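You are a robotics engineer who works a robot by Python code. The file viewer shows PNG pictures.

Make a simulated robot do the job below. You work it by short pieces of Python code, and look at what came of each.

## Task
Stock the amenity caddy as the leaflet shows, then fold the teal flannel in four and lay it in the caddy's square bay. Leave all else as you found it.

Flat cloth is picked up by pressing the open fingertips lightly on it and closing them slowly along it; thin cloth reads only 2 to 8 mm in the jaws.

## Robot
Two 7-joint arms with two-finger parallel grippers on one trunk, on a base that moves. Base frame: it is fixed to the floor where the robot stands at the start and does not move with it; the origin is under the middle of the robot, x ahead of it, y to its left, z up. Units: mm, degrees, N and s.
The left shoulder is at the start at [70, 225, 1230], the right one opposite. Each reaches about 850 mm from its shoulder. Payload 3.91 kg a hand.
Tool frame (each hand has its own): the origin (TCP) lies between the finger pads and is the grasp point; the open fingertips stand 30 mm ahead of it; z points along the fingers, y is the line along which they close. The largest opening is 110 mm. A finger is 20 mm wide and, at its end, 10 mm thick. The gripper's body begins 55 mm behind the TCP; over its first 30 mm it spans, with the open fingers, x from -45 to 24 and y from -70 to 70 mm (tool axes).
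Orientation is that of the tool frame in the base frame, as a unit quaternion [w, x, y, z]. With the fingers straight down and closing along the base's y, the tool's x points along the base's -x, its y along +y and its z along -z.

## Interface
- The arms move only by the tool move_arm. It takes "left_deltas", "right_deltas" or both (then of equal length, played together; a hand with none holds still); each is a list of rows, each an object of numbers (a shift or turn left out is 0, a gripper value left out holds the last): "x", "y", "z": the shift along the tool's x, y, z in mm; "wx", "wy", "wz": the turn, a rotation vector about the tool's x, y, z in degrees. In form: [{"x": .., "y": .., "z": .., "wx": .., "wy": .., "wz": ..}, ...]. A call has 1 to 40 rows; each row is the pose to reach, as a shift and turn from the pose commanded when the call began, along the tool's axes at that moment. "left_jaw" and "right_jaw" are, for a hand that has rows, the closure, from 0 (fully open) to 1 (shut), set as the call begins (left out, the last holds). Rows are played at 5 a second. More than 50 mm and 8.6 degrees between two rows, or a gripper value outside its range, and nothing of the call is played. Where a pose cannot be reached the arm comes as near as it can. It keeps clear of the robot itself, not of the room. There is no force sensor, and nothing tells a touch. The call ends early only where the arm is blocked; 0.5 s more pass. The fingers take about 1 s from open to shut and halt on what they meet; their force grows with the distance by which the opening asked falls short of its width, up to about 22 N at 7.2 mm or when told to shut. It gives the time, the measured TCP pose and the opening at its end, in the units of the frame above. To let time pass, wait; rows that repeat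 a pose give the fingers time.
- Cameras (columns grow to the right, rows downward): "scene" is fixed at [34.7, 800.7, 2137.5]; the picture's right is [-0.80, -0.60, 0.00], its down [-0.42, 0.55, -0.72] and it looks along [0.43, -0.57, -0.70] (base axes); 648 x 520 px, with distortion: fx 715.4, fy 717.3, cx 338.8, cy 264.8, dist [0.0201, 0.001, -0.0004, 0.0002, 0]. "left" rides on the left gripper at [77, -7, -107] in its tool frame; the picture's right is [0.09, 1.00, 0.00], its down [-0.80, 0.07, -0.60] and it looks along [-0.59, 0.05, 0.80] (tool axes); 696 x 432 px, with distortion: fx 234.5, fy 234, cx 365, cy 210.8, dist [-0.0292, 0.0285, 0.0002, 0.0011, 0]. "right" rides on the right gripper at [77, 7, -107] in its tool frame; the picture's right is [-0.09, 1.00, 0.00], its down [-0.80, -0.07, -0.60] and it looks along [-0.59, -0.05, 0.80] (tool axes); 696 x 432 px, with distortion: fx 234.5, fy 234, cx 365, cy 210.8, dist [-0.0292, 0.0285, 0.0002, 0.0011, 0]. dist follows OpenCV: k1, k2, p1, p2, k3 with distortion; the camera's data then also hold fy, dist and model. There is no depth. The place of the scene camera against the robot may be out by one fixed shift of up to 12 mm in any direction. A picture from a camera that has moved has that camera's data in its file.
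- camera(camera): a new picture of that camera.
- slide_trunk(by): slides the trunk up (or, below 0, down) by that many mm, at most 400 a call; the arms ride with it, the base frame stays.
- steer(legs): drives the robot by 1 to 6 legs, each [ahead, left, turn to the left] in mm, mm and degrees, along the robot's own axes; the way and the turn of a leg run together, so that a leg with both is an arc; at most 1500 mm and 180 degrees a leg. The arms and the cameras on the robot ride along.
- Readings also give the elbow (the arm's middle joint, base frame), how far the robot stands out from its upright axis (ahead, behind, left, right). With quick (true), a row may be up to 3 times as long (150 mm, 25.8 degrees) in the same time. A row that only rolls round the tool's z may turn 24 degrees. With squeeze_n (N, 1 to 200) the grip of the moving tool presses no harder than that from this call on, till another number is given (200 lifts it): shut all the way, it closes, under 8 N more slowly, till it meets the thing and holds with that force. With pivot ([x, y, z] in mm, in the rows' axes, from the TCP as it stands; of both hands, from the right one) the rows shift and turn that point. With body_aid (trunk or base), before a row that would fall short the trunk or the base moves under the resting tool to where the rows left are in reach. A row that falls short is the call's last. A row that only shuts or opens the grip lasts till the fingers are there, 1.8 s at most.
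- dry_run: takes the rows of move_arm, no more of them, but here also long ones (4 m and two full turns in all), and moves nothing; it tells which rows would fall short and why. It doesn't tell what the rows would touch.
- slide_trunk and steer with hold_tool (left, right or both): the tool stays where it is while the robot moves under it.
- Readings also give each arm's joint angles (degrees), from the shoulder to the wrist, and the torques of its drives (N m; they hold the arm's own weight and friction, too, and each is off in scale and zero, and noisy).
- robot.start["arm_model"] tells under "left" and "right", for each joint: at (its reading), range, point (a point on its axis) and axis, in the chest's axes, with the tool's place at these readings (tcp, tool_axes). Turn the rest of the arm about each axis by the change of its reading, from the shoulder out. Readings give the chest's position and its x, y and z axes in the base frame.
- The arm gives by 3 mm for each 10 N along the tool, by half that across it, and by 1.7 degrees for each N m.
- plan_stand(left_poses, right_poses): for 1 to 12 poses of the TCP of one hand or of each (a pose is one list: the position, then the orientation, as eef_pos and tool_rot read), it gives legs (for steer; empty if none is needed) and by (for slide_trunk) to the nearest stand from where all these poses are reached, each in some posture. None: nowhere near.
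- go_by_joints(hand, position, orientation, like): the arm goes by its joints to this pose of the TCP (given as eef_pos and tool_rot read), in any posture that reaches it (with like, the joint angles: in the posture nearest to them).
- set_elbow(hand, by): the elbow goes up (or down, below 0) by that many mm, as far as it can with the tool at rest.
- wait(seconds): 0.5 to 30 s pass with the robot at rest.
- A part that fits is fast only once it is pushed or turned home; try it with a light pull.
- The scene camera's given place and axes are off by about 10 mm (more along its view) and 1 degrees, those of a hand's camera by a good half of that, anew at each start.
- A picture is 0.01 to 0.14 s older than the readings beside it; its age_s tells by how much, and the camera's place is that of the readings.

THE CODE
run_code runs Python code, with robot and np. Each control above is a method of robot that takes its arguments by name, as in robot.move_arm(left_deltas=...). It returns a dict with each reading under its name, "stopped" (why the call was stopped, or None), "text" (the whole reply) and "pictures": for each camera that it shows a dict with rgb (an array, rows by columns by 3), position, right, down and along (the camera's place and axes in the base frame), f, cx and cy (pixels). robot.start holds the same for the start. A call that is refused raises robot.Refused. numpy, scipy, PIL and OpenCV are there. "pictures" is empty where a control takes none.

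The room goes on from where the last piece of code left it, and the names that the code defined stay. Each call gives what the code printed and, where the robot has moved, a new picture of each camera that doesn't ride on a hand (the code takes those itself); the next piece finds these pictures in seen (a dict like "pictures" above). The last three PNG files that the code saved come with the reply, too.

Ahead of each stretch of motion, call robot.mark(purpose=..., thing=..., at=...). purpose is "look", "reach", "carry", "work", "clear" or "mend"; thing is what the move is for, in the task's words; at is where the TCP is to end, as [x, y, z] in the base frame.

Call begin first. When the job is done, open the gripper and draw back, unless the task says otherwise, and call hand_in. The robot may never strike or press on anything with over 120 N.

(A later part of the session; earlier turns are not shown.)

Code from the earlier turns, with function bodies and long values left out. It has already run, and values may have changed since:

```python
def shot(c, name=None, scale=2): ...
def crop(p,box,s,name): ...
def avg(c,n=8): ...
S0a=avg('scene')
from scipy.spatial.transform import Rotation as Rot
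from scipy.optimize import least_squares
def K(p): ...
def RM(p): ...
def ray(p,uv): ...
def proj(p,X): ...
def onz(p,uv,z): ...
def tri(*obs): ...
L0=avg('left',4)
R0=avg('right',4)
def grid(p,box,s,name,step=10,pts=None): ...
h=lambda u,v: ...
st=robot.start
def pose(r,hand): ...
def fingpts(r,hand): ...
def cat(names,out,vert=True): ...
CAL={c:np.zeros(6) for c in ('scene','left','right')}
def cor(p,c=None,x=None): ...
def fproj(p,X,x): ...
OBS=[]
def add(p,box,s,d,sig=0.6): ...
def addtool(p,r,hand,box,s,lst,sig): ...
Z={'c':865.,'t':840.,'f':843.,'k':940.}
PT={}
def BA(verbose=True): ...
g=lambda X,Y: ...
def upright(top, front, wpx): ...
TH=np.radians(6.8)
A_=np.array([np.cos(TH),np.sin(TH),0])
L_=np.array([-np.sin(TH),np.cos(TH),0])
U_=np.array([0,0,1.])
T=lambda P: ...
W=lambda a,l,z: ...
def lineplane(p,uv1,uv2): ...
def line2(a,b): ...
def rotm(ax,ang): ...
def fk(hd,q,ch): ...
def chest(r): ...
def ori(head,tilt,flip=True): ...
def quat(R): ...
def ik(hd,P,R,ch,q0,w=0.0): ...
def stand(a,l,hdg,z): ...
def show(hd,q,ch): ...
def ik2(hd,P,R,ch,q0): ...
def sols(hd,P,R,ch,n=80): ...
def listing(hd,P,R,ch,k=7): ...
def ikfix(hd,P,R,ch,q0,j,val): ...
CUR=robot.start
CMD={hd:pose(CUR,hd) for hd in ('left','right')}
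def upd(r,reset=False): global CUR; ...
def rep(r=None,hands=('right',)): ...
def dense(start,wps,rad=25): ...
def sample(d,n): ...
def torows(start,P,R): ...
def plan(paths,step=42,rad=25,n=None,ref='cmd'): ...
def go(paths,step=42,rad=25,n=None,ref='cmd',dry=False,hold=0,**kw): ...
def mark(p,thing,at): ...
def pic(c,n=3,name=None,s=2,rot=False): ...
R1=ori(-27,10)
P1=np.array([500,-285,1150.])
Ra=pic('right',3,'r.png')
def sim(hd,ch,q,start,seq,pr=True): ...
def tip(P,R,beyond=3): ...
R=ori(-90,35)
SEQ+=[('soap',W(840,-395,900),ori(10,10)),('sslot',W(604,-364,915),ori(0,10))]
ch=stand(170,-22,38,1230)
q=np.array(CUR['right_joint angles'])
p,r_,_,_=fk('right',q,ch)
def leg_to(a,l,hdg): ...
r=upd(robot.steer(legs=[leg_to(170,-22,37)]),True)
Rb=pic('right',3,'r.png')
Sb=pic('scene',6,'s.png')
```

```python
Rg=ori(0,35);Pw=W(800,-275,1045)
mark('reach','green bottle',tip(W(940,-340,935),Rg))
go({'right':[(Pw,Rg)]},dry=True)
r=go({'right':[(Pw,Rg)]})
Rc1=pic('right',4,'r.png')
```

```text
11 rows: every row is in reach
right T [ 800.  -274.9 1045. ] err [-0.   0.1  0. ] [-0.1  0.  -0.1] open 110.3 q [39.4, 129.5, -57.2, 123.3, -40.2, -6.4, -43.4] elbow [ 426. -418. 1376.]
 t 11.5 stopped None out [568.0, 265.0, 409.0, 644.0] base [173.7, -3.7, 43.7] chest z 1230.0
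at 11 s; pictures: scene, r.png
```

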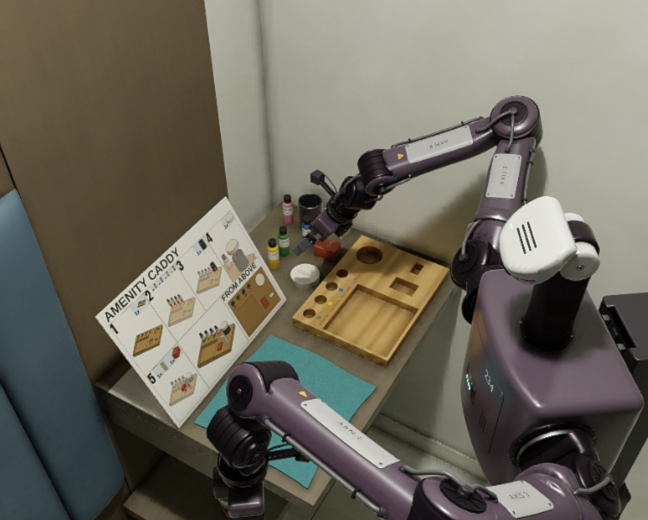

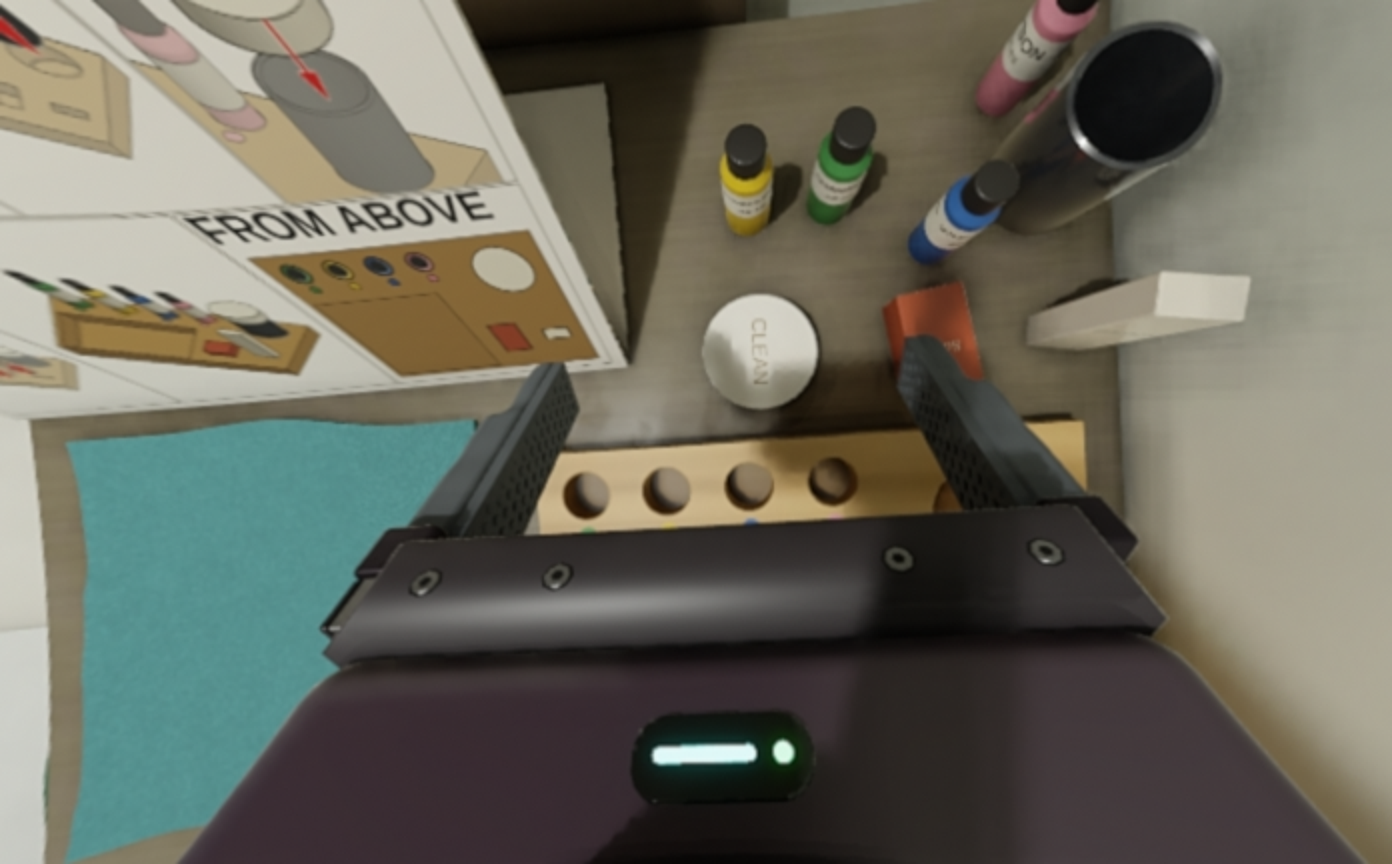

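```python
def P2(p,names): return proj(cor(p),np.array([PT[n] for n in names]))
cn=[n for n in PT if n[0] in 'ck']
grid(Rc1,(260,130,640,280),5,'a.png',20,P2(Rc1,cn))
grid(Rc1,(340,0,640,150),6,'b.png',20,P2(Rc1,cn))
grid(Rb,(420,70,696,300),6,'c.png',20,P2(Rb,cn))
```

```text
at 11 s; pictures: a.png, b.png, c.png
```

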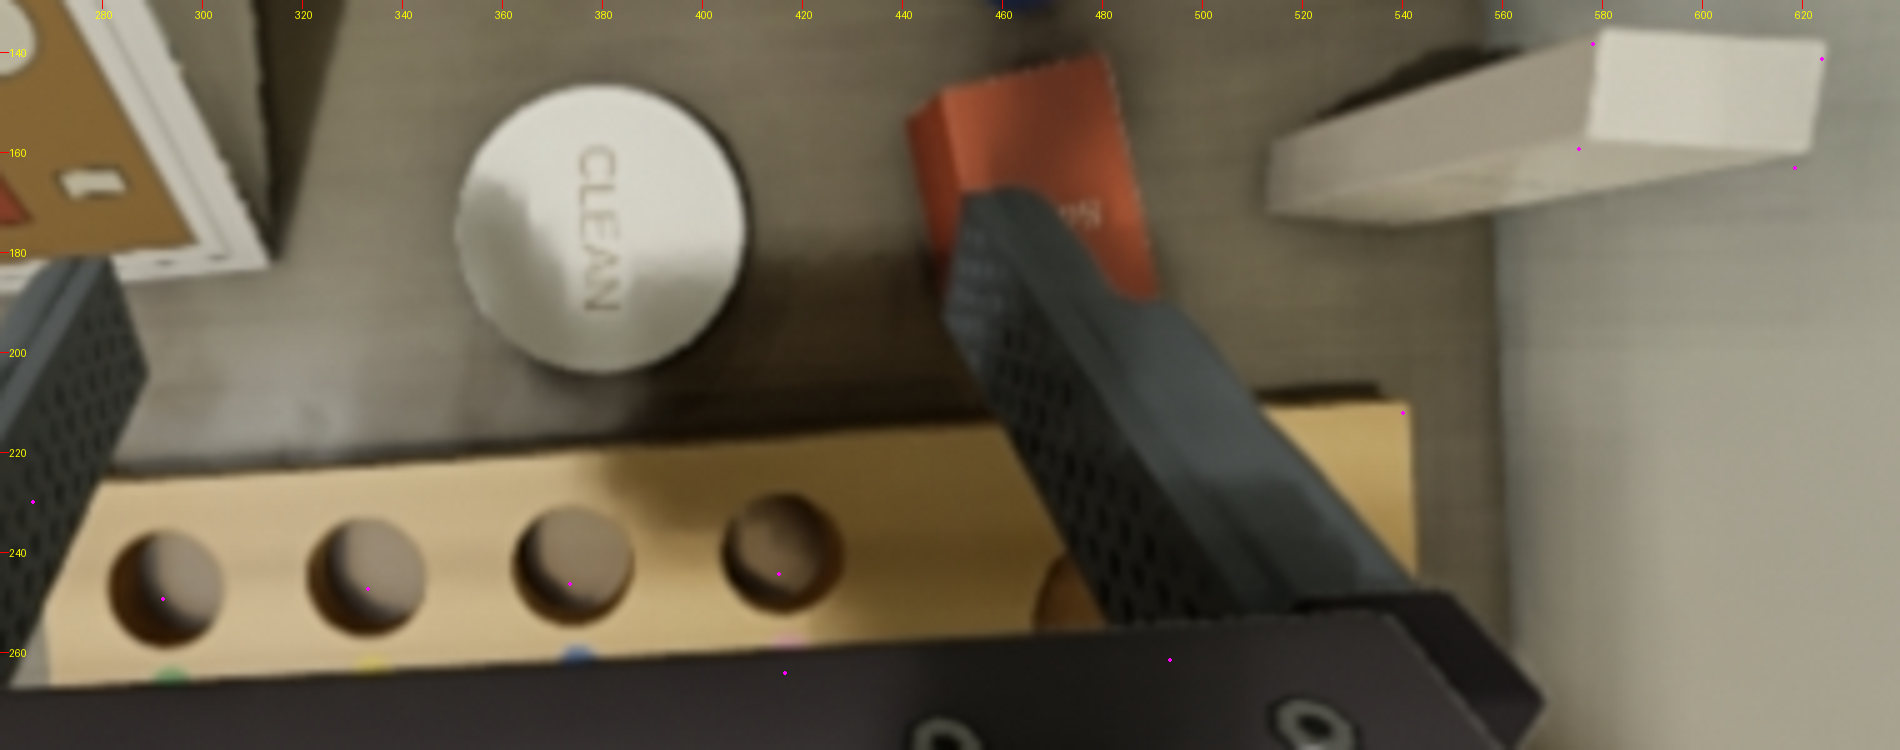

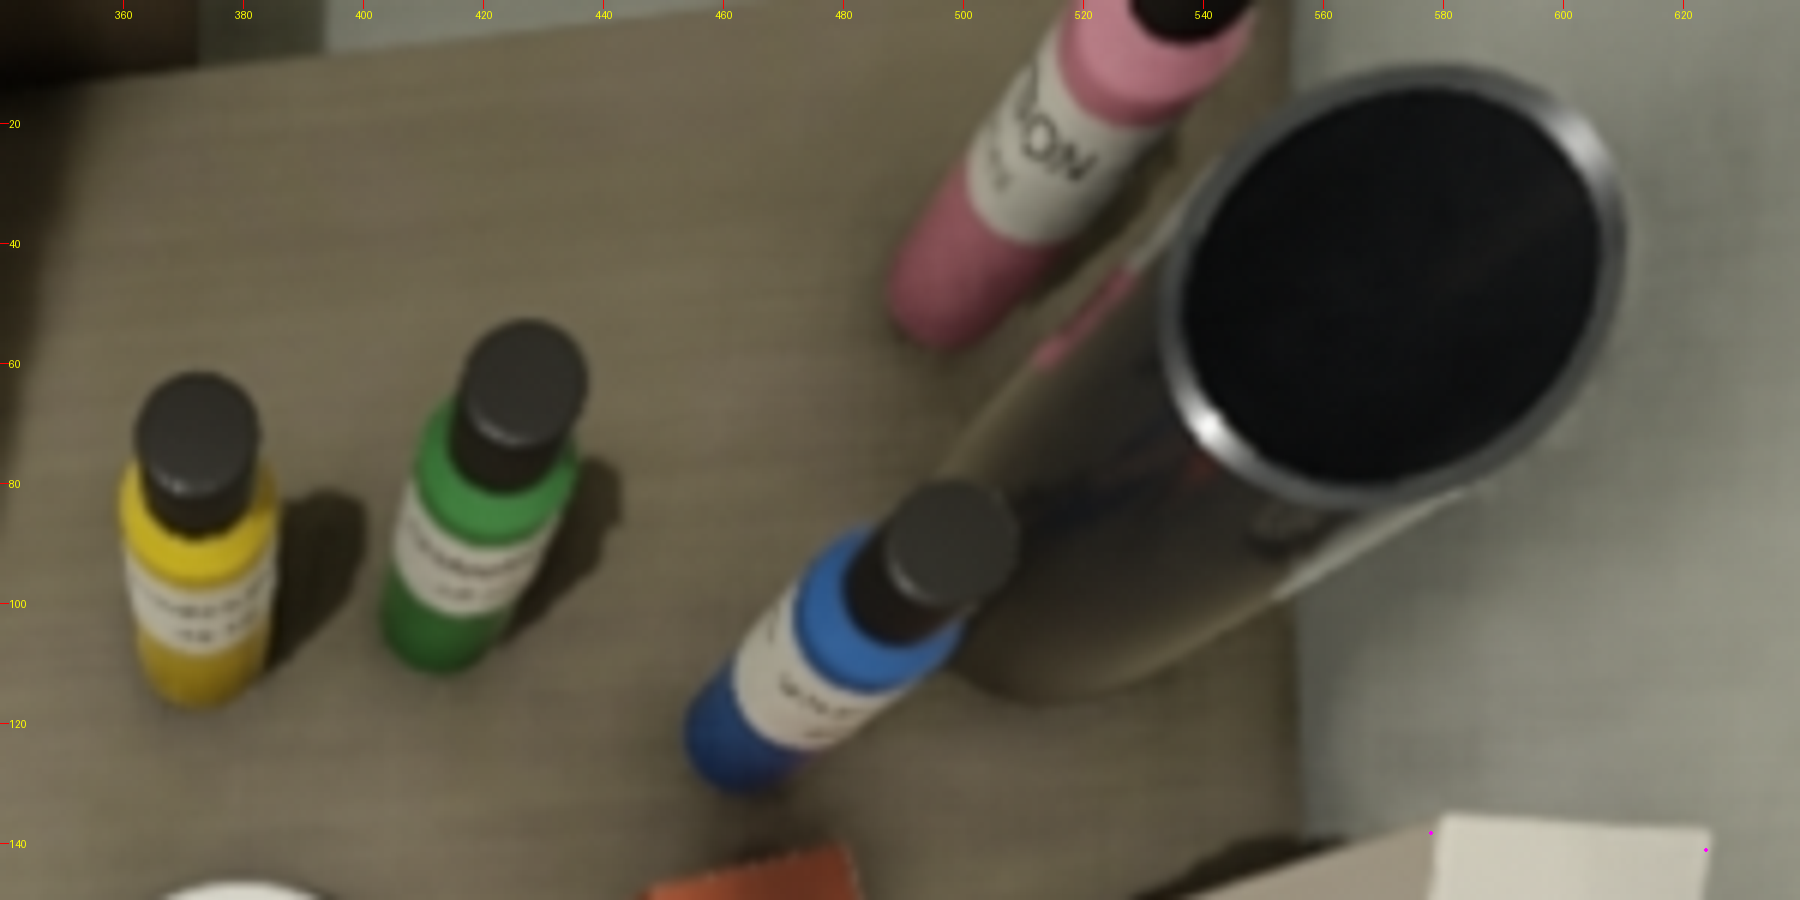

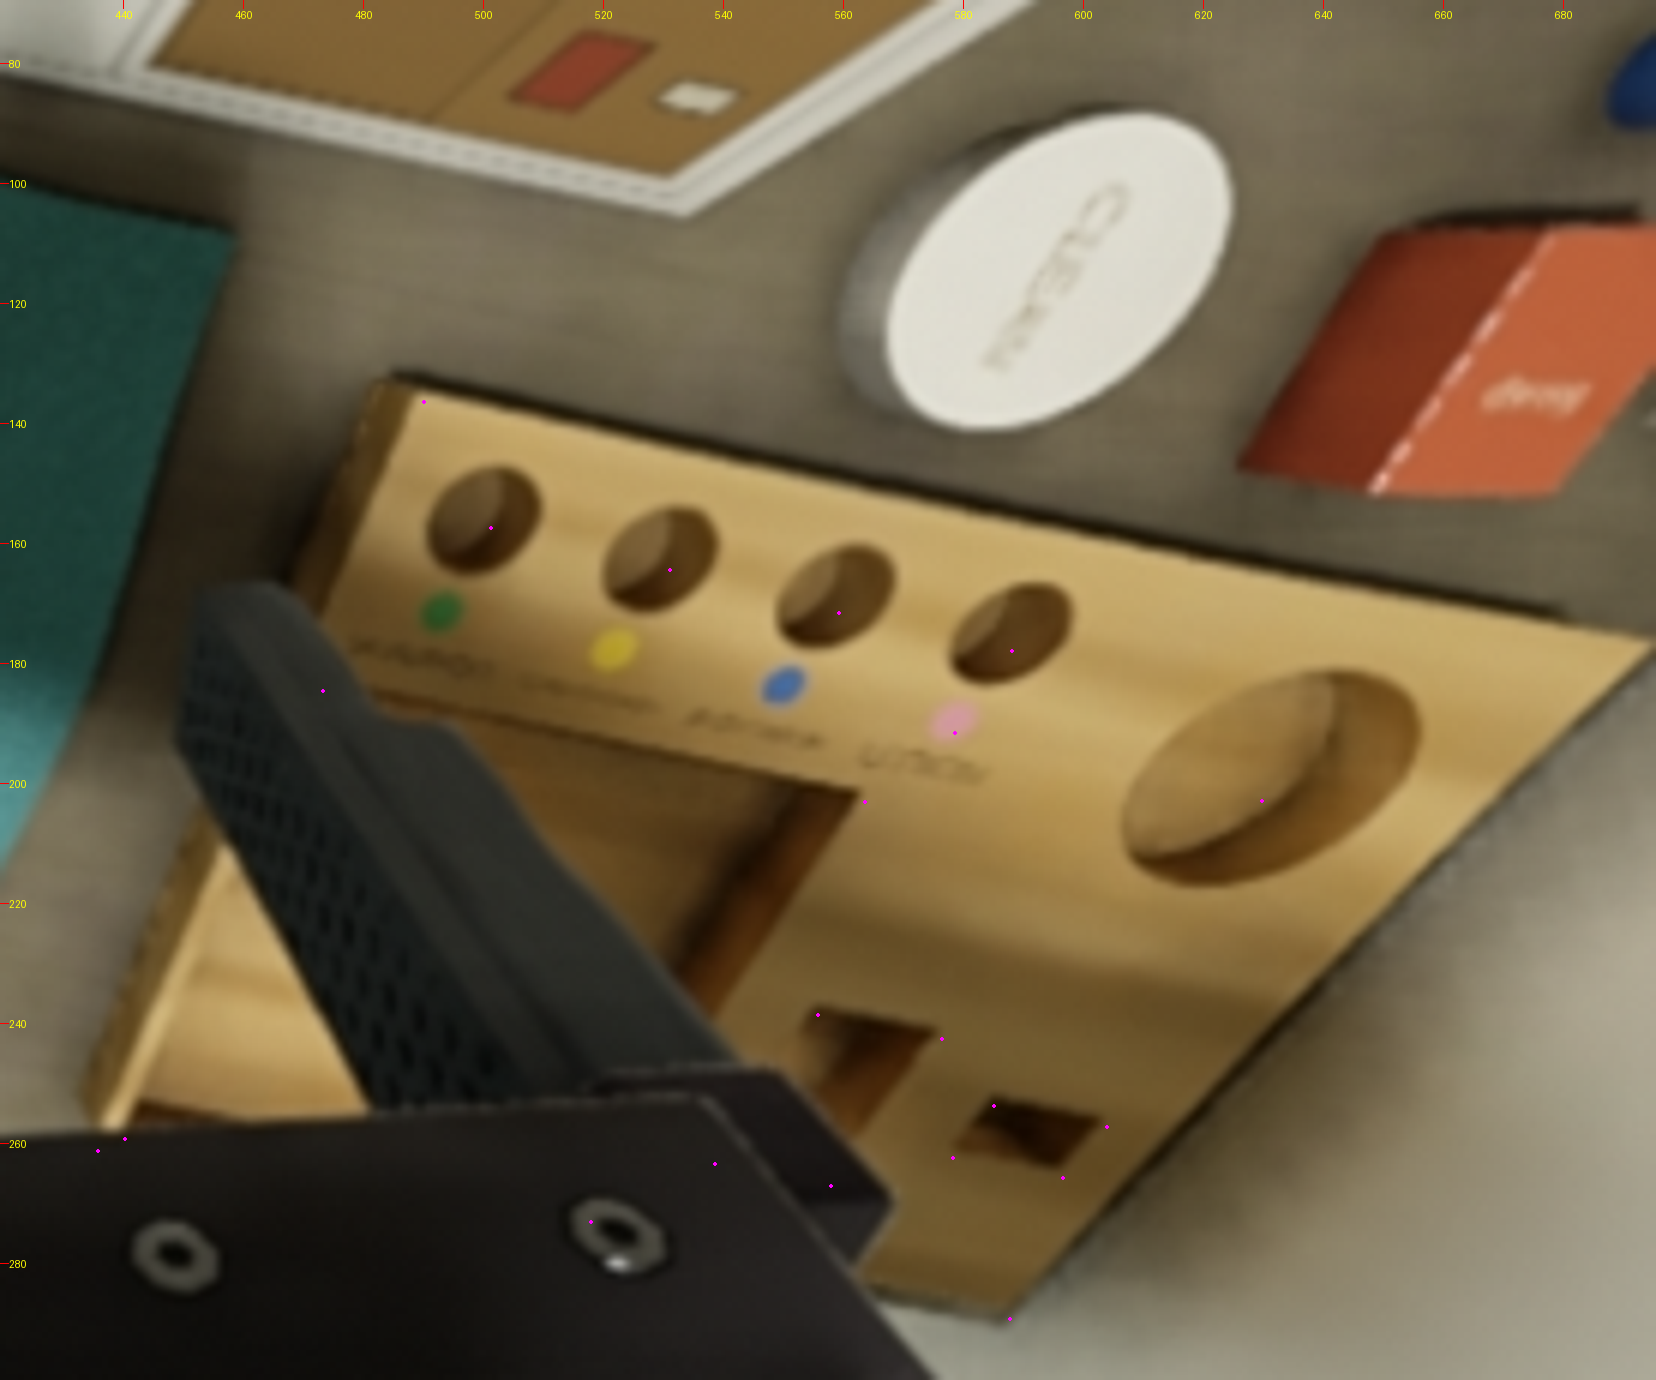

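```python
from scipy.ndimage import map_coordinates,gaussian_filter
def circ(p,C,r,w=3.0,angs=None,fixr=False,it=3,ret=False):
    """fit a horizontal circle at height C[2] to the colour edges near its projection"""
    pc=cor(p);img=p['rgb'].astype(float);C=np.array(C,float)
    an=np.radians(np.arange(0,360,6) if angs is None else angs)+TH;D=np.c_[np.cos(an),np.sin(an),0*an]
    for k in range(it):
        uv=proj(pc,C+r*D);t=proj(pc,C+r*(D@rotm([0,0,1],.01).T))-uv;n=np.c_[t[:,1],-t[:,0]];n/=np.linalg.norm(n,axis=1)[:,None]
        s=np.arange(-w,w+.01,.1);X=uv[:,None,:]+s[None,:,None]*n[:,None,:]
        pr=np.stack([map_coordinates(img[...,c],[X[...,1],X[...,0]],order=3,mode='nearest') for c in range(3)],-1)
        gr=np.linalg.norm(np.gradient(pr,axis=1),axis=2);j=gr.argmax(1);ok=(j>0)&(j<len(s)-1)&(gr.max(1)>.6)
        E=X[np.arange(len(j)),j][ok];Q=np.array([onz(pc,e,C[2]) for e in E])[:,:2]
        f=least_squares(lambda x:np.linalg.norm(Q-x[:2],axis=1)-(r if fixr else x[2]),[*C[:2],r],loss='cauchy',f_scale=.4)
        C[:2]=f.x[:2];r=r if fixr else f.x[2];w=max(1.8,w*.7)
    out=(C,r,np.median(np.abs(f.fun)),proj(pc,C)[0])
    return out+(E,) if ret else out
def BA(verbose=True):
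    names=sorted({o[1] for o in OBS if isinstance(o[1],str)})
    zk=sorted({n.split('_')[0] for n in names if n.split('_')[0] in Z})
    x0=list(np.concatenate([CAL[c] for c in CAL]))+[Z[k] for k in zk]; idx={}
    for n in names:
        ob=[(cor(o[0]),o[2]) for o in OBS if isinstance(o[1],str) and o[1]==n]; g=n.split('_')[0]
        P=PT[n] if n in PT else (onz(*ob[0],Z[g]) if g in Z else tri(*ob)[0])
        idx[n]=len(x0); x0+=list(P[:2] if g in Z else P)
    groups={}
    for o in OBS: groups.setdefault((id(o[0]),isinstance(o[1],str)),[]).append(o)
    gi={}
    for k,g in groups.items():
        if k[1] and g[0][0]['cam']!='scene': gi[k]=len(x0);x0+=[0]*6
    def pt(x,n):
        if not isinstance(n,str): return n
        g=n.split('_')[0];i=idx[n]
        return np.array([x[i],x[i+1],x[18+zk.index(g)]]) if g in Z else x[i:i+3]
    ci={c:i*6 for i,c in enumerate(CAL)}
    def res(x,lst=None):
        r=[]
        for k,g in groups.items():
            p=g[0][0];c=x[ci[p['cam']]:ci[p['cam']]+6]
            if k in gi: d=x[gi[k]:gi[k]+6];c=c+d;r.append(d/np.array([.6,.6,.6,.1,.1,.1])/p.get('loose',1))
            e=fproj(p,np.array([pt(x,o[1]) for o in g]),c)-np.array([o[2] for o in g])
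            r.append((e/np.array([[o[3]] for o in g])).ravel())
            if lst is not None: lst+=list(zip(g,e))
        r+= [x[:6]/np.array([10,10,15,1,1,1]),x[6:12]/np.array([4,4,8,.6,.6,.6]),x[12:18]/np.array([4,4,8,.6,.6,.6])]
        if 'f' in zk and 't' in zk: r.append([(x[18+zk.index('f')]-x[18+zk.index('t')]-3)/1.5])
        return np.concatenate(r)
    s=least_squares(res,np.array(x0,float),loss='soft_l1',f_scale=2,x_scale='jac');x=s.x
    for c in CAL: CAL[c]=x[ci[c]:ci[c]+6].copy()
    for i,k in enumerate(zk): Z[k]=x[18+i]
    for n in names: PT[n]=np.array(pt(x,n))
    sd=np.sqrt(np.diag(np.linalg.pinv(s.jac.T@s.jac)))
    if verbose:
        print(CAL,{k:(float(round(Z[k],1)),float(round(sd[18+i],1))) for i,k in enumerate(zk)},'rms',np.sqrt(np.mean(s.fun**2)))
        l=[];res(x,l)
        for o,e in l:
            if np.linalg.norm(e)>2*o[3]+.3: print('  resid',o[0]['cam'],o[1],e)
    return {n:sd[idx[n]:idx[n]+2] for n in names}
for p in (L0,R0,Ra): p['loose']=2
def addc(p,n,C,r,sig=.3,**k):
    C,r,e,uv=circ(p,C,r,**k);print(p['cam'],n,T(C).round(1),'D %.1f res %.2f'%(2*r,e));OBS.append((p,n,uv,sig))
OBS[:]=[o for o in OBS if not(isinstance(o[1],str) and o[1]=='c_well')]
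for n in ('c_green','c_yellow','c_blue','c_pink'):
    addc(Rc1,n,PT[n]+3.5*A_,15.3);addc(Rb,n,PT[n]+3.5*A_+L_,15.3);addc(Sb,n,PT[n]+A_,15.3,w=2)
for p in (Rb,Sb,R0,L0): addc(p,'c_well',PT['c_well']+2*A_,34,.4)
add(Rc1,(260,130),5,dict(c_fr=(1409,401),k_fl=(1601,28),k_fr=(1827,41),k_nr=(1810,153),k_nl=(1588,138),t_kfl=(1273,143),t_knl=(1267,210),t_knr=(1398,227),t_leaf=(271,268),s_fl=(942,90),s_fr=(1104,52),t_sfl=(906,121)),.5)
add(Rb,(420,70),6,dict(c_fl=(414,391),c_fr=(1658,642),c_bfr=(862,790),c_sfl=(813,1004),c_sfr=(938,1028),c_kfl=(989,1097),c_kfr=(1104,1117),c_knr=(1058,1168),c_knl=(950,1149),c_pdot=(954,721),f_fr=(238,234),t_leaf=(686,217),s_fl=(1553,229),s_nl=(1374,493),s_nr=(1557,495),t_snl=(1236,466),t_sfl=(1386,234)),.6)
add(S0a,(250,180),8,dict(s_fr=(562,457),s_nr=(727,499),s_fl=(514,535),t_sfl=(515,605),t_knl=(732,478),t_kfl=(692,450),t_leaf=(292,955)),.5)
add(S0a,(250,180),8,dict(p_pink=(300,135),p_green=(266,388),p_yellow=(177,485),p_blue=(455,305),m_top=(483,170),d_top=(441,750)),.5)
add(Rb,(0,0),2,dict(f_fl=(565,133),f_nr=(811,500)),.6)
add(Rc1,(0,0),2,dict(f_fl=(68,442)),.8)
add(Ra,(0,0),2,dict(t_nr=(917,85),c_nr=(857,73),c_nl=(488,330),c_bnl=(491,318),c_bnr=(651,204),c_bfl=(317,118),c_snl=(659,137),c_snr=(707,98),c_sfl=(604,44),c_knl=(731,37),f_nr=(456,364),f_nl=(271,488),t_nl=(281,510)),.7)
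Z.update(s=891.,p=944.,m=940.,d=876.)
for n,uv in dict(p_yellow=(197,432),p_green=(526,382),p_blue=(952,540)).items(): addc(Rc1,n,onz(cor(Rc1),(340+uv[0]/6-.5,uv[1]/6-.5),944),10,.4,w=2)
addc(Rc1,'m_top',onz(cor(Rc1),(340+1392/6,286/6),940),30,.4)
addc(Rc1,'d_top',onz(cor(Rc1),(380,175),876),37);addc(Rb,'d_top',onz(cor(Rc1),(380,175),876),37)
sd=BA()
for n in PT: print(n,T(PT[n]).round(1),sd[n].round(1))
```

```text
right c_green [ 760.4 -171.5  886.4] D 30.2 res 0.12
right c_green [ 759.2 -167.5  886.4] D 29.5 res 0.15
scene c_green [ 757.5 -170.4  886.4] D 29.5 res 0.26
right c_yellow [ 760.4 -223.2  886.4] D 30.3 res 0.13
right c_yellow [ 759.2 -219.1  886.4] D 29.6 res 0.14
scene c_yellow [ 757.3 -222.5  886.4] D 29.2 res 0.25
right c_blue [ 760.2 -275.1  886.4] D 30.4 res 0.19
right c_blue [ 759.4 -270.9  886.4] D 29.6 res 0.14
scene c_blue [ 757.3 -274.2  886.4] D 29.4 res 0.14
right c_pink [ 760.  -327.   886.4] D 30.0 res 0.13
right c_pink [ 759.4 -322.7  886.4] D 29.5 res 0.12
scene c_pink [ 757.1 -326.   886.4] D 29.4 res 0.25
right c_well [ 733.2 -416.3  886.4] D 68.2 res 0.16
scene c_well [ 730.8 -419.4  886.4] D 68.1 res 0.26
right c_well [ 730.2 -419.9  886.4] D 68.0 res 0.11
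left c_well [ 729.9 -419.3  886.4] D 67.2 res 0.22
right p_yellow [ 938.9 -285.9  944. ] D 20.4 res 0.10
right p_green [ 942.  -339.4  944. ] D 20.4 res 0.10
right p_blue [ 910.  -405.4  944. ] D 20.9 res 0.19
right m_top [ 943.6 -474.1  940. ] D 58.9 res 0.18
right d_top [ 844.7 -287.6  876. ] D 73.4 res 0.12
right d_top [ 843.4 -283.8  876. ] D 73.1 res 0.15
{'scene': array([-1.51, -9.31,  3.46, -0.08, -0.41,  0.23]), 'left': array([ 0.22, -1.06, 12.23, -0.27, -0.03,  0.09]), 'right': array([-1.45, -5.32, -0.41,  0.36, -0.15,  0.26])} {'c': (885.3, 1.0), 'd': (875.0, 1.3), 'f': (862.9, 1.2), 'k': (956.7, 1.5), 'm': (938.3, 8.7), 'p': (945.6, 1.9), 's': (890.3, 1.6), 't': (860.1, 1.3)} rms 0.5367003015035451
c_bfl [ 706.4 -145.5  885.3] [1.  1.1]
c_bfr [ 707.4 -315.   885.3] [1.  0.9]
c_blue [ 758.7 -274.5  885.3] [0.8 0.7]
c_bnl [ 541.5 -145.8  885.3] [0.8 0.9]
c_bnr [ 541.6 -315.2  885.3] [0.8 0.8]
c_fl [ 786.4 -137.9  885.3] [1.  0.9]
c_fr [ 786.9 -479.1  885.3] [1. 1.]
c_green [ 758.7 -170.4  885.3] [0.7 0.6]
c_kfl [ 616.1 -417.3  885.3] [0.9 0.9]
c_kfr [ 616.7 -456.2  885.3] [0.9 1. ]
c_knl [ 594.2 -417.4  885.3] [0.8 0.9]
c_knr [ 594.7 -456.1  885.3] [0.9 1. ]
c_nl [ 534.9 -138.2  885.3] [0.8 0.9]
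c_nr [ 534.1 -478.4  885.3] [1.  1.1]
c_pdot [ 732.6 -327.   885.3] [1.  0.9]
c_pink [ 758.6 -326.6  885.3] [0.8 0.7]
c_sfl [ 636.  -343.3  885.3] [0.9 0.8]
c_sfr [ 636.6 -386.   885.3] [1.  0.9]
c_snl [ 574.2 -343.6  885.3] [0.8 0.8]
c_snr [ 574.6 -385.9  885.3] [0.8 0.9]
c_well [ 732.5 -420.7  885.3] [0.9 0.9]
c_yellow [ 758.7 -222.4  885.3] [0.7 0.6]
f_fl [814.8 194.4 862.9] [1.1 1.1]
f_fr [812.8 -86.8 862.9] [1.  0.9]
f_nl [531.6 201.4 862.9] [1.1 1.2]
f_nr [528.5 -78.  862.9] [0.9 0.9]
k_fl [ 856.8 -465.5  956.7] [1.1 1.3]
k_fr [ 850.7 -501.1  956.7] [1.2 1.4]
k_nl [ 837.6 -462.7  956.7] [1.1 1.3]
k_nr [ 831.7 -498.   956.7] [1.1 1.4]
t_nl [505.3 221.8 860.1] [1.1 1.2]
t_nr [ 505.5 -518.7  860.1] [1.  1.2]
d_top [ 843.3 -286.9  875. ] [0.9 0.8]
m_top [ 943.  -473.7  938.3] [5.9 6.6]
p_blue [ 908.1 -403.3  945.6] [1.3 1.2]
p_green [ 939.5 -338.   945.6] [1.4 0.9]
p_pink [ 999.7 -450.8  945.6] [2.4 2.5]
p_yellow [ 936.6 -285.1  945.6] [1.3 0.8]
s_fl [ 868.8 -370.5  890.3] [1.1 1.1]
s_fr [ 875.  -409.3  890.3] [1.2 1.1]
s_nl [ 810.  -381.7  890.3] [1.1 1.8]
s_nr [ 816.6 -420.7  890.3] [1.1 1.6]
t_kfl [ 855.2 -464.7  860.1] [1.2 1.2]
t_knl [ 837.7 -462.1  860.1] [1.2 1.2]
t_knr [ 830.8 -495.3  860.1] [1.3 1.3]
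t_leaf [ 841.4 -198.2  860.1] [1. 1.]
t_sfl [ 867.7 -370.   860.1] [1.1 1. ]
t_snl [ 810.8 -378.   860.1] [1.2 1.6]
at 11 s; pictures: none, as the robot has not moved
```

```python
def ona(p,uv,a):
    o,d=ray(cor(p),uv);o=T(o);d=T(d);return o+d*(a-o[0])/d[0]
b6=lambda X,Y:(340+X/6-.5,Y/6-.5)
print('cap low',ona(Rc1,b6(197,540),926.5),'shoulder',ona(Rc1,b6(197,582),922.7),'label',ona(Rc1,b6(197,655),922.7),'base',ona(Rc1,b6(197,712),922.7))
print('body width',T(onz(cor(Rc1),b6(119,505),922)),T(onz(cor(Rc1),b6(279,505),922)))
jaw=lambda o:float(np.clip(1-o/110,0,1))
Pg=tip(W(939.5,-338,935),Rg,4)
r=go({'right':[(Pg+U_*45-A_*8,Rg)]},right_jaw=jaw(42),step=36)
Rc2=pic('right',4,'r.png')
```

```text
cap low [ 926.5  -284.76  932.88] shoulder [ 922.7  -284.39  925.38] label [ 922.7  -283.88  893.18] base [ 922.7  -283.38  861.65]
body width [ 939.28 -271.32  922.  ] [ 936.63 -299.99  922.  ]
right T [ 917.3 -336.8 1003. ] err [0.7 1.2 1.7] [-0.1 -0.1  0. ] open 41.7 q [30.0, 111.7, -54.0, 92.0, -36.4, -0.3, -57.8] elbow [ 501. -409. 1321.]
 t 13.2 stopped None out [568.0, 265.0, 409.0, 737.0] base [173.7, -3.7, 43.7] chest z 1230.0
at 13 s; pictures: scene, r.png
```

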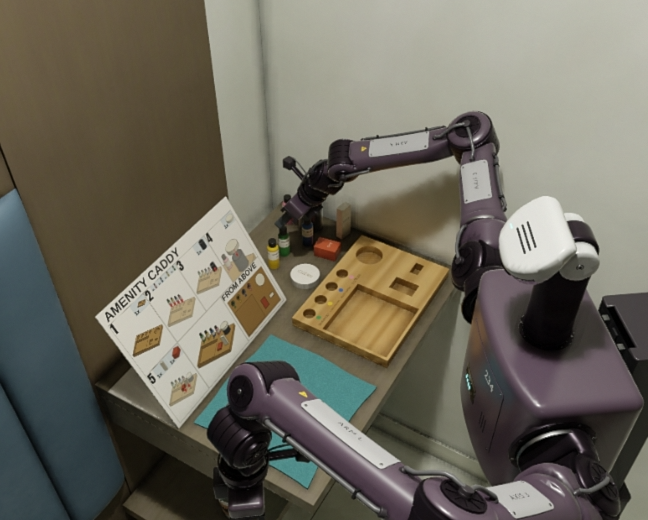

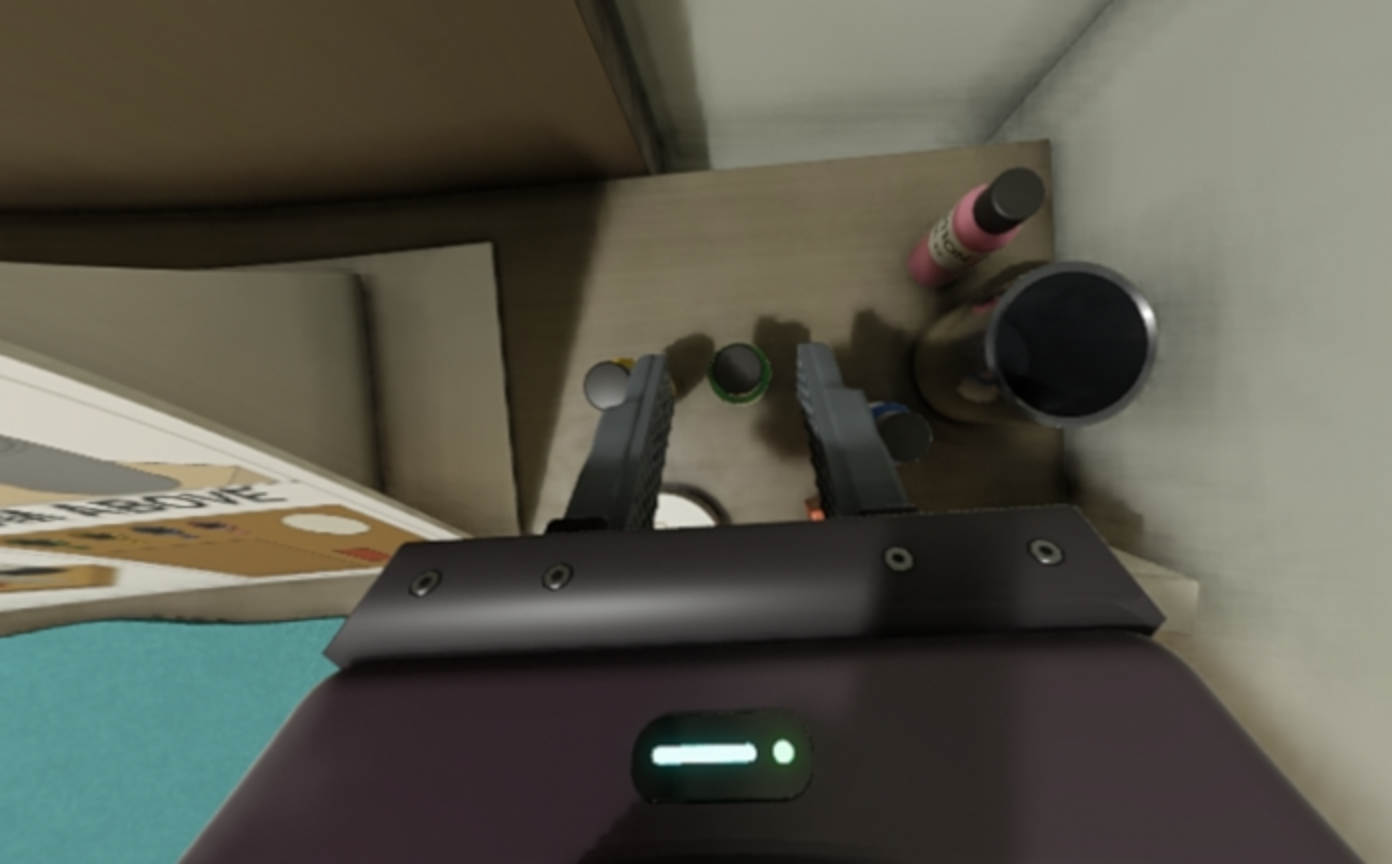

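```python
addc(Rc2,'p_green',PT['p_green'],10,.3,w=2.5)
addc(Rc2,'p_yellow',PT['p_yellow'],10,.5,w=2.5,angs=np.arange(-10,200,6))
addc(Rc2,'p_blue',PT['p_blue'],10,.5,w=2.5,angs=np.arange(-170,10,6))
addc(Rc2,'p_pink',PT['p_pink'],10,.4,w=2.5)
addc(Rc2,'m_top',W(941,-473,940),29.5,.4)
o=CUR['right_opening']
grid(Rc2,(280,60,600,260),6,'a.png',20,np.vstack([P2(Rc2,['p_green','p_yellow','p_blue','p_pink','m_top']),proj(cor(Rc2),fingpts(CUR,'right'))]))
sd=BA()
for n in PT:
    if n[:2] in('p_','m_','d_') or n in('c_green','c_yellow','c_blue','c_pink','c_well'):print(n,T(PT[n]).round(1),sd[n].round(1))
```

```text
right p_green [ 940.  -338.1  945.6] D 20.3 res 0.18
right p_yellow [ 937.3 -284.5  945.6] D 18.6 res 0.18
right p_blue [ 908.4 -403.4  945.6] D 19.8 res 0.09
right p_pink [ 999.8 -451.   945.6] D 20.0 res 0.07
right m_top [ 940.5 -471.7  940. ] D 58.2 res 0.08
{'scene': array([-1.17, -8.97,  3.33, -0.09, -0.4 ,  0.23]), 'left': array([ 0.21, -1.07, 12.21, -0.27, -0.04,  0.1 ]), 'right': array([-1.47, -5.25, -0.4 ,  0.34, -0.16,  0.28])} {'c': (885.4, 1.0), 'd': (875.1, 1.2), 'f': (862.9, 1.1), 'k': (956.7, 1.4), 'm': (944.0, 1.9), 'p': (945.4, 1.4), 's': (890.3, 1.5), 't': (860.2, 1.2)} rms 0.5300531968443952
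c_blue [ 758.8 -274.4  885.4] [0.7 0.6]
c_green [ 758.8 -170.3  885.4] [0.7 0.6]
c_pink [ 758.7 -326.6  885.4] [0.7 0.6]
c_well [ 732.7 -420.7  885.4] [0.8 0.8]
c_yellow [ 758.8 -222.4  885.4] [0.7 0.6]
d_top [ 843.5 -286.8  875.1] [0.8 0.7]
m_top [ 940.  -469.1  944. ] [1.  1.4]
p_blue [ 908.3 -403.4  945.4] [0.8 0.8]
p_green [ 939.8 -338.1  945.4] [0.8 0.6]
p_pink [ 999.7 -451.1  945.4] [1.2 1. ]
p_yellow [ 937.  -284.8  945.4] [0.8 0.7]
at 13 s; pictures: a.png
```

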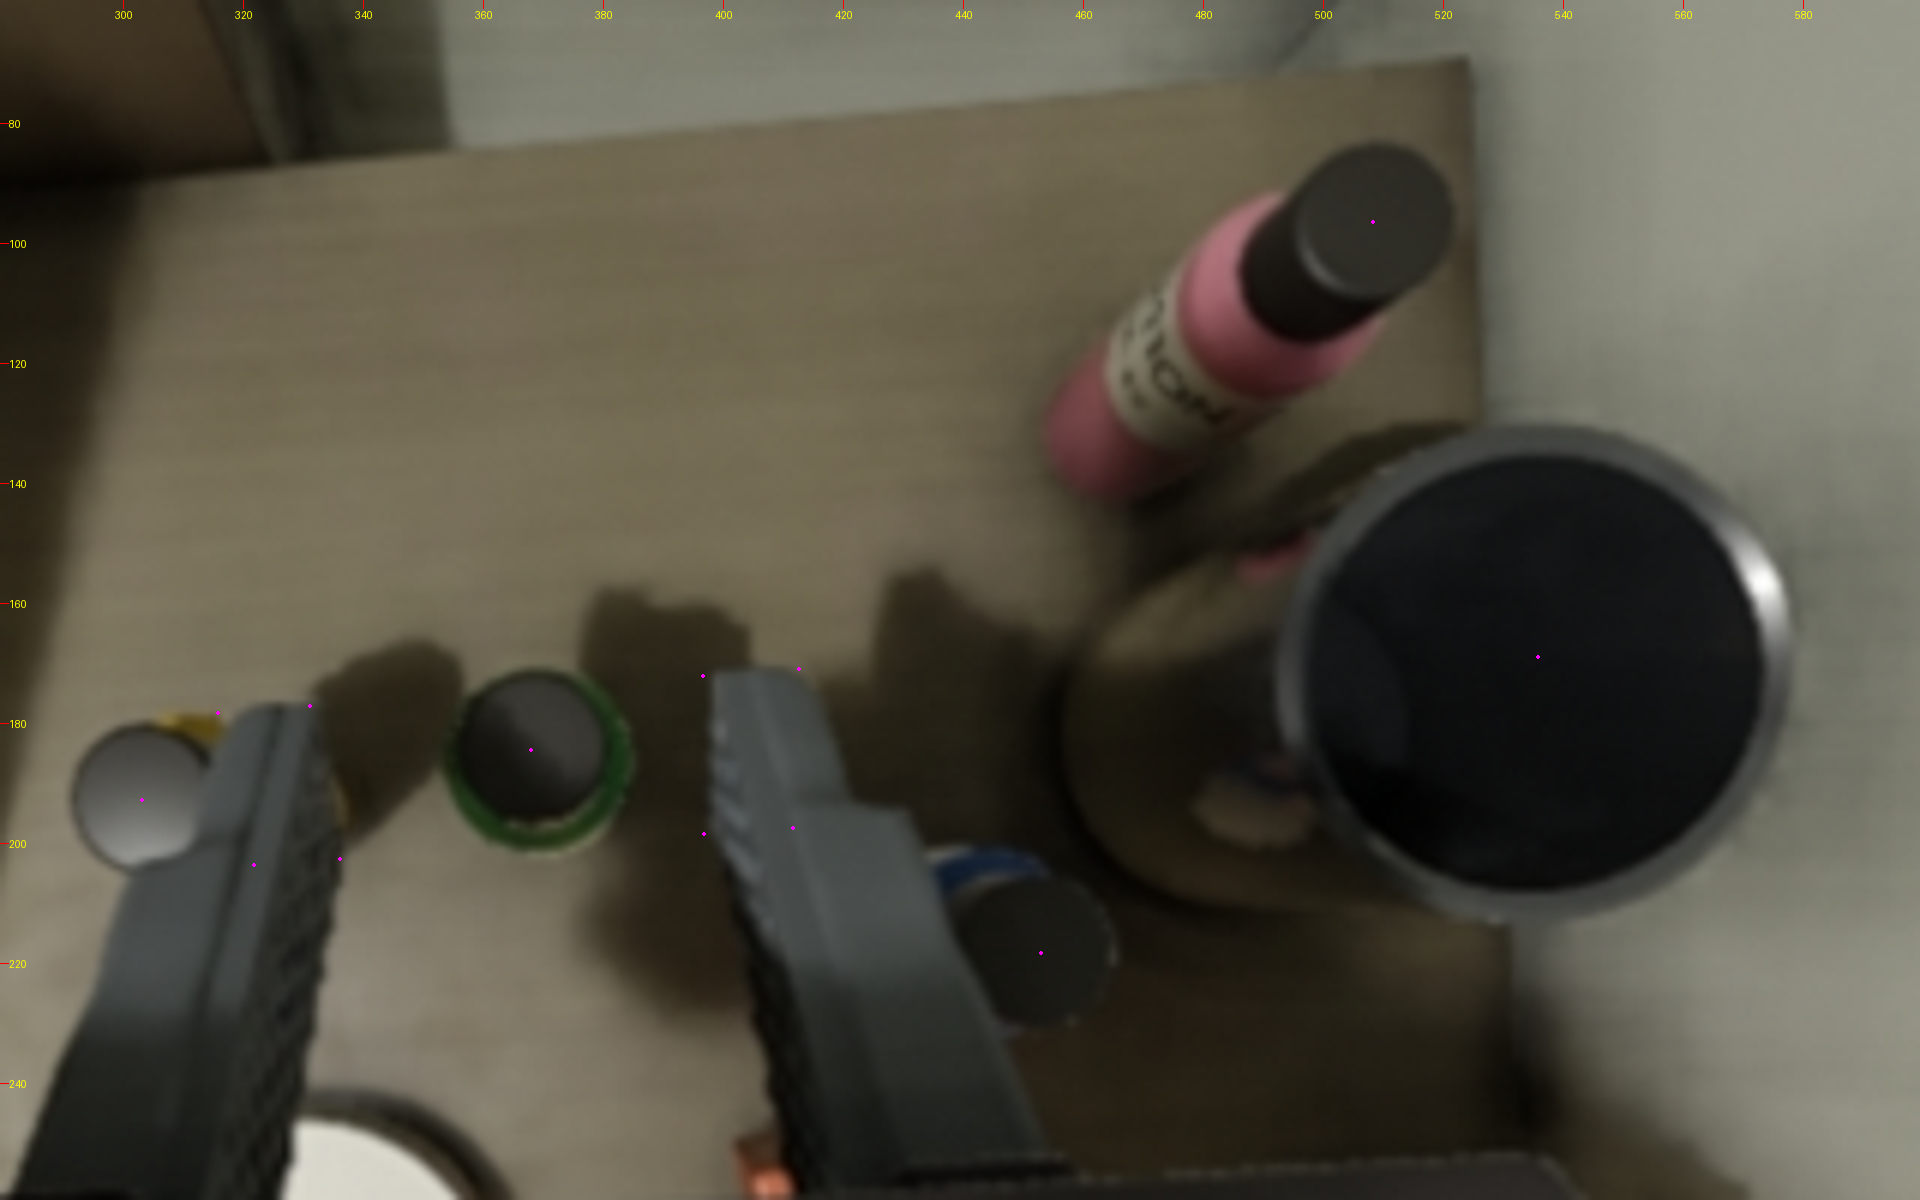

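```python
def fresh():
    r=robot.camera(camera='right');upd(r);return r
r=fresh();rep(r)
def ring(C,r,n=40): an=np.linspace(0,2*np.pi,n,endpoint=False);return np.array(C)+r*np.c_[np.cos(an),np.sin(an),0*an]
c=PT['p_pink'];pts=np.vstack([ring([c[0],c[1],z],rr) for z,rr in [(945.4,10),(930,10),(924,14),(860.2,14)]])
grid(Rc2,(440,70,540,150),12,'a.png',20,proj(cor(Rc2),pts))
for z in (915,925):print(circ(Rc2,[*PT['p_green'][:2],z],14,w=2,angs=np.arange(90,270,6))[:3])
```

```text
Traceback (most recent call last):
  File "code23", line 4, in <module>
    r=fresh();rep(r)
              ~~~^^^
  File "code11", line 12, in rep
    t,R=pose(r,hd);c=CMD[hd]
        ~~~~^^^^^^
  File "code4", line 4, in pose
    q=r[hand+'_tool_rot']; return np.array(r[hand+'_eef_pos'],float),Rot.from_quat([q[1],q[2],q[3],q[0]]).as_matrix()
      ~^^^^^^^^^^^^^^^^^^
KeyError: 'right_tool_rot'
at 13 s; pictures: none, as the robot has not moved
```

```python
print(r.keys(),r['text']);CUR=Rc2['st']
def campose(p):
    "tool pose implied by a hand picture, from the mount found in Rc2"
    t0,R0_=pose(Rc1['st'],'right');Rc_=RM(Rc1).T;Rm=R0_.T@Rc_;tm=R0_.T@(Rc1['position']-t0)
    R=RM(p).T@Rm.T;return p['position']-R@tm,R
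print(T(campose(Rc2)[0]),T(pose(CUR,'right')[0]),T(CMD['right'][0]))
def ring(C,r,n=40): an=np.linspace(0,2*np.pi,n,endpoint=False);return np.array(C)+r*np.c_[np.cos(an),np.sin(an),0*an]
c=PT['p_pink'];pts=np.vstack([ring([c[0],c[1],z],rr) for z,rr in [(945.4,10),(930,10),(924,14),(860.2,14)]])
grid(Rc2,(440,70,540,150),12,'a.png',20,proj(cor(Rc2),pts))
for z in (915,925):print(circ(Rc2,[*PT['p_green'][:2],z],14,w=2,angs=np.arange(90,270,6))[:3])
```

```text
dict_keys(['stopped', 'text', 'taken', 'pictures']) taken
[ 915.44 -337.34 1000.18] [ 917.28 -336.78 1003.  ] [ 916.59 -338.   1001.3 ]
(array([ 974.64, -224.49,  915.  ]), np.float64(14.89387984212674), np.float64(0.1804708248326694))
(array([ 973.9, -224.8,  925. ]), np.float64(14.223200757623255), np.float64(0.16710140434055987))
at 13 s; pictures: a.png
```

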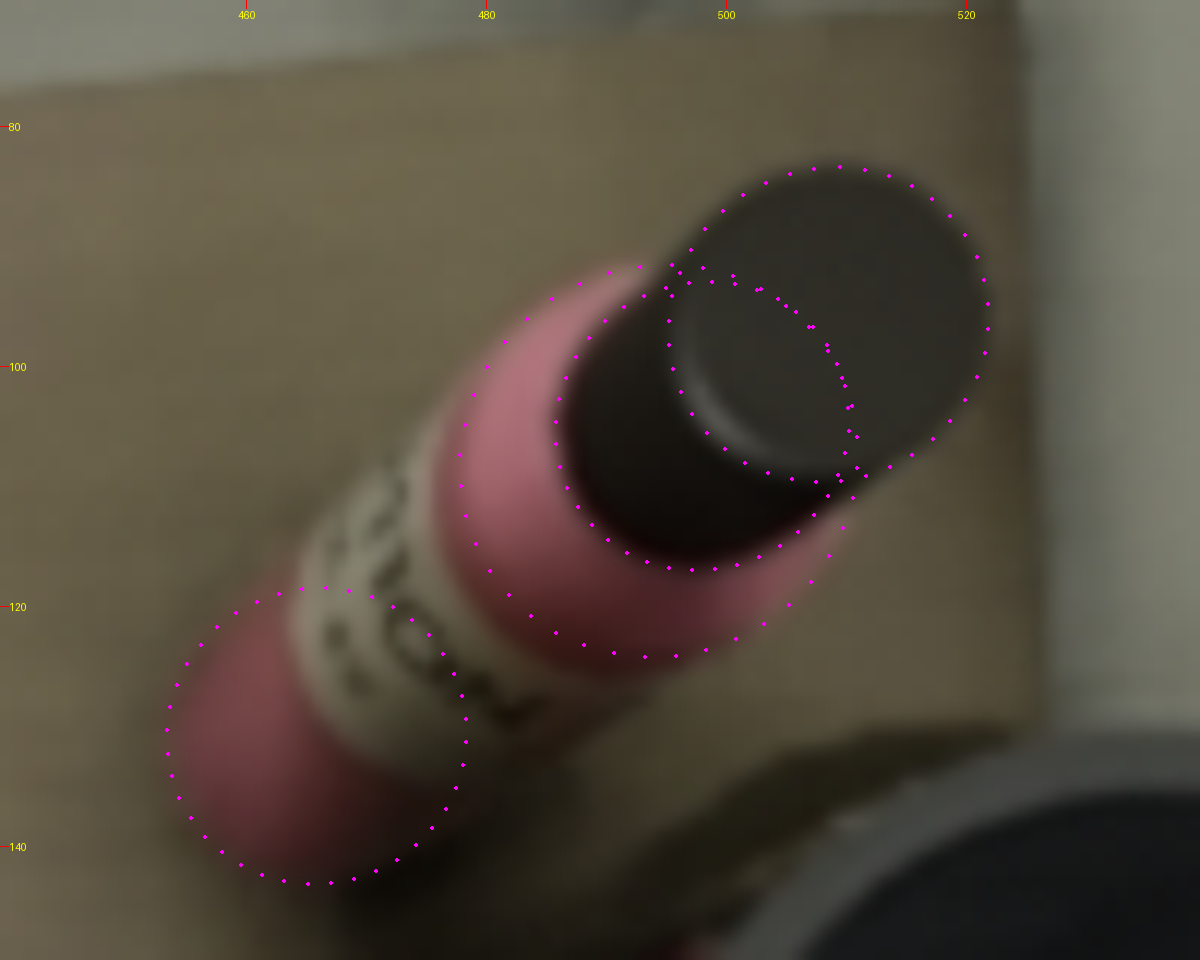

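```python
R0['st']=st
for p,c in ((R0,None),(Ra,(P1,R1)),(Rb,None),(Rc1,(Pw,Rg)),(Rc2,CMD['right'])):
    t,R=pose(p['st'],'right');Rm=R.T@RM(p).T
    print(R.T@(p['position']-t),Rot.from_matrix(Rm).as_rotvec(degrees=True),None if c is None else (c[1].T@(p['position']-c[0]),Rot.from_matrix(c[1].T@RM(p).T).as_rotvec(degrees=True)))
print([robot.camera(camera='right')['pictures']['right']['position'] for i in range(2)])
```

```text
[  76.63    6.92 -107.78] [-27.79 -30.34  91.43] None
[  78.82    7.21 -107.82] [-27.63 -30.14  91.54] (array([  77.91,    7.3 , -109.13]), array([-27.51, -30.04,  91.36]))
[  77.64    6.16 -106.14] [-27.59 -30.06  91.44] None
[  78.69    7.19 -106.89] [-27.49 -30.11  91.42] (array([  78.71,    6.88, -106.88]), array([-27.59, -30.05,  91.49]))
[  75.59    7.54 -105.63] [-27.62 -30.02  91.56] (array([  76.99,    6.07, -106.75]), array([-27.63, -29.87,  91.53]))
[array([ 952.7, -232.9, 1132.9]), array([ 952.7, -232.9, 1132.9])]
at 13 s; pictures: none, as the robot has not moved
```

```python
def grip(hd,val,sq=None,n=1):
    kw={hd+'_deltas':[dict(x=0)]*n,hd+'_jaw':val}
    if sq: kw['squeeze_n']=sq
    r=upd(robot.move_arm(**kw));rep(r,(hd,));return r
def bgrasp(n,R,z=918,beyond=12): return tip(np.array([*PT[n][:2],z]),R,beyond)
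Pg=bgrasp('p_green',Rg,918,13)
mark('reach','green bottle',Pg)
r=go({'right':[(Pg+U_*32,Rg),(Pg,Rg)]},right_jaw=jaw(38),step=24,rad=10)
G1=pic('right',3);grid(G1,(280,120,470,260),7,'a.png',20,proj(cor(G1),ring(PT['p_green'],10)))
```

```text
right T [ 929.1 -336.4  932.3] err [-1.   1.8  0.4] [-0.1  0.1 -0.1] open 37.9 q [26.1, 103.0, -56.4, 85.4, -30.2, -3.2, -60.4] elbow [ 530. -406. 1284.]
 t 15.2 stopped None out [568.0, 265.0, 409.0, 743.0] base [173.7, -3.7, 43.7] chest z 1230.5
at 15 s; pictures: scene, a.png
```

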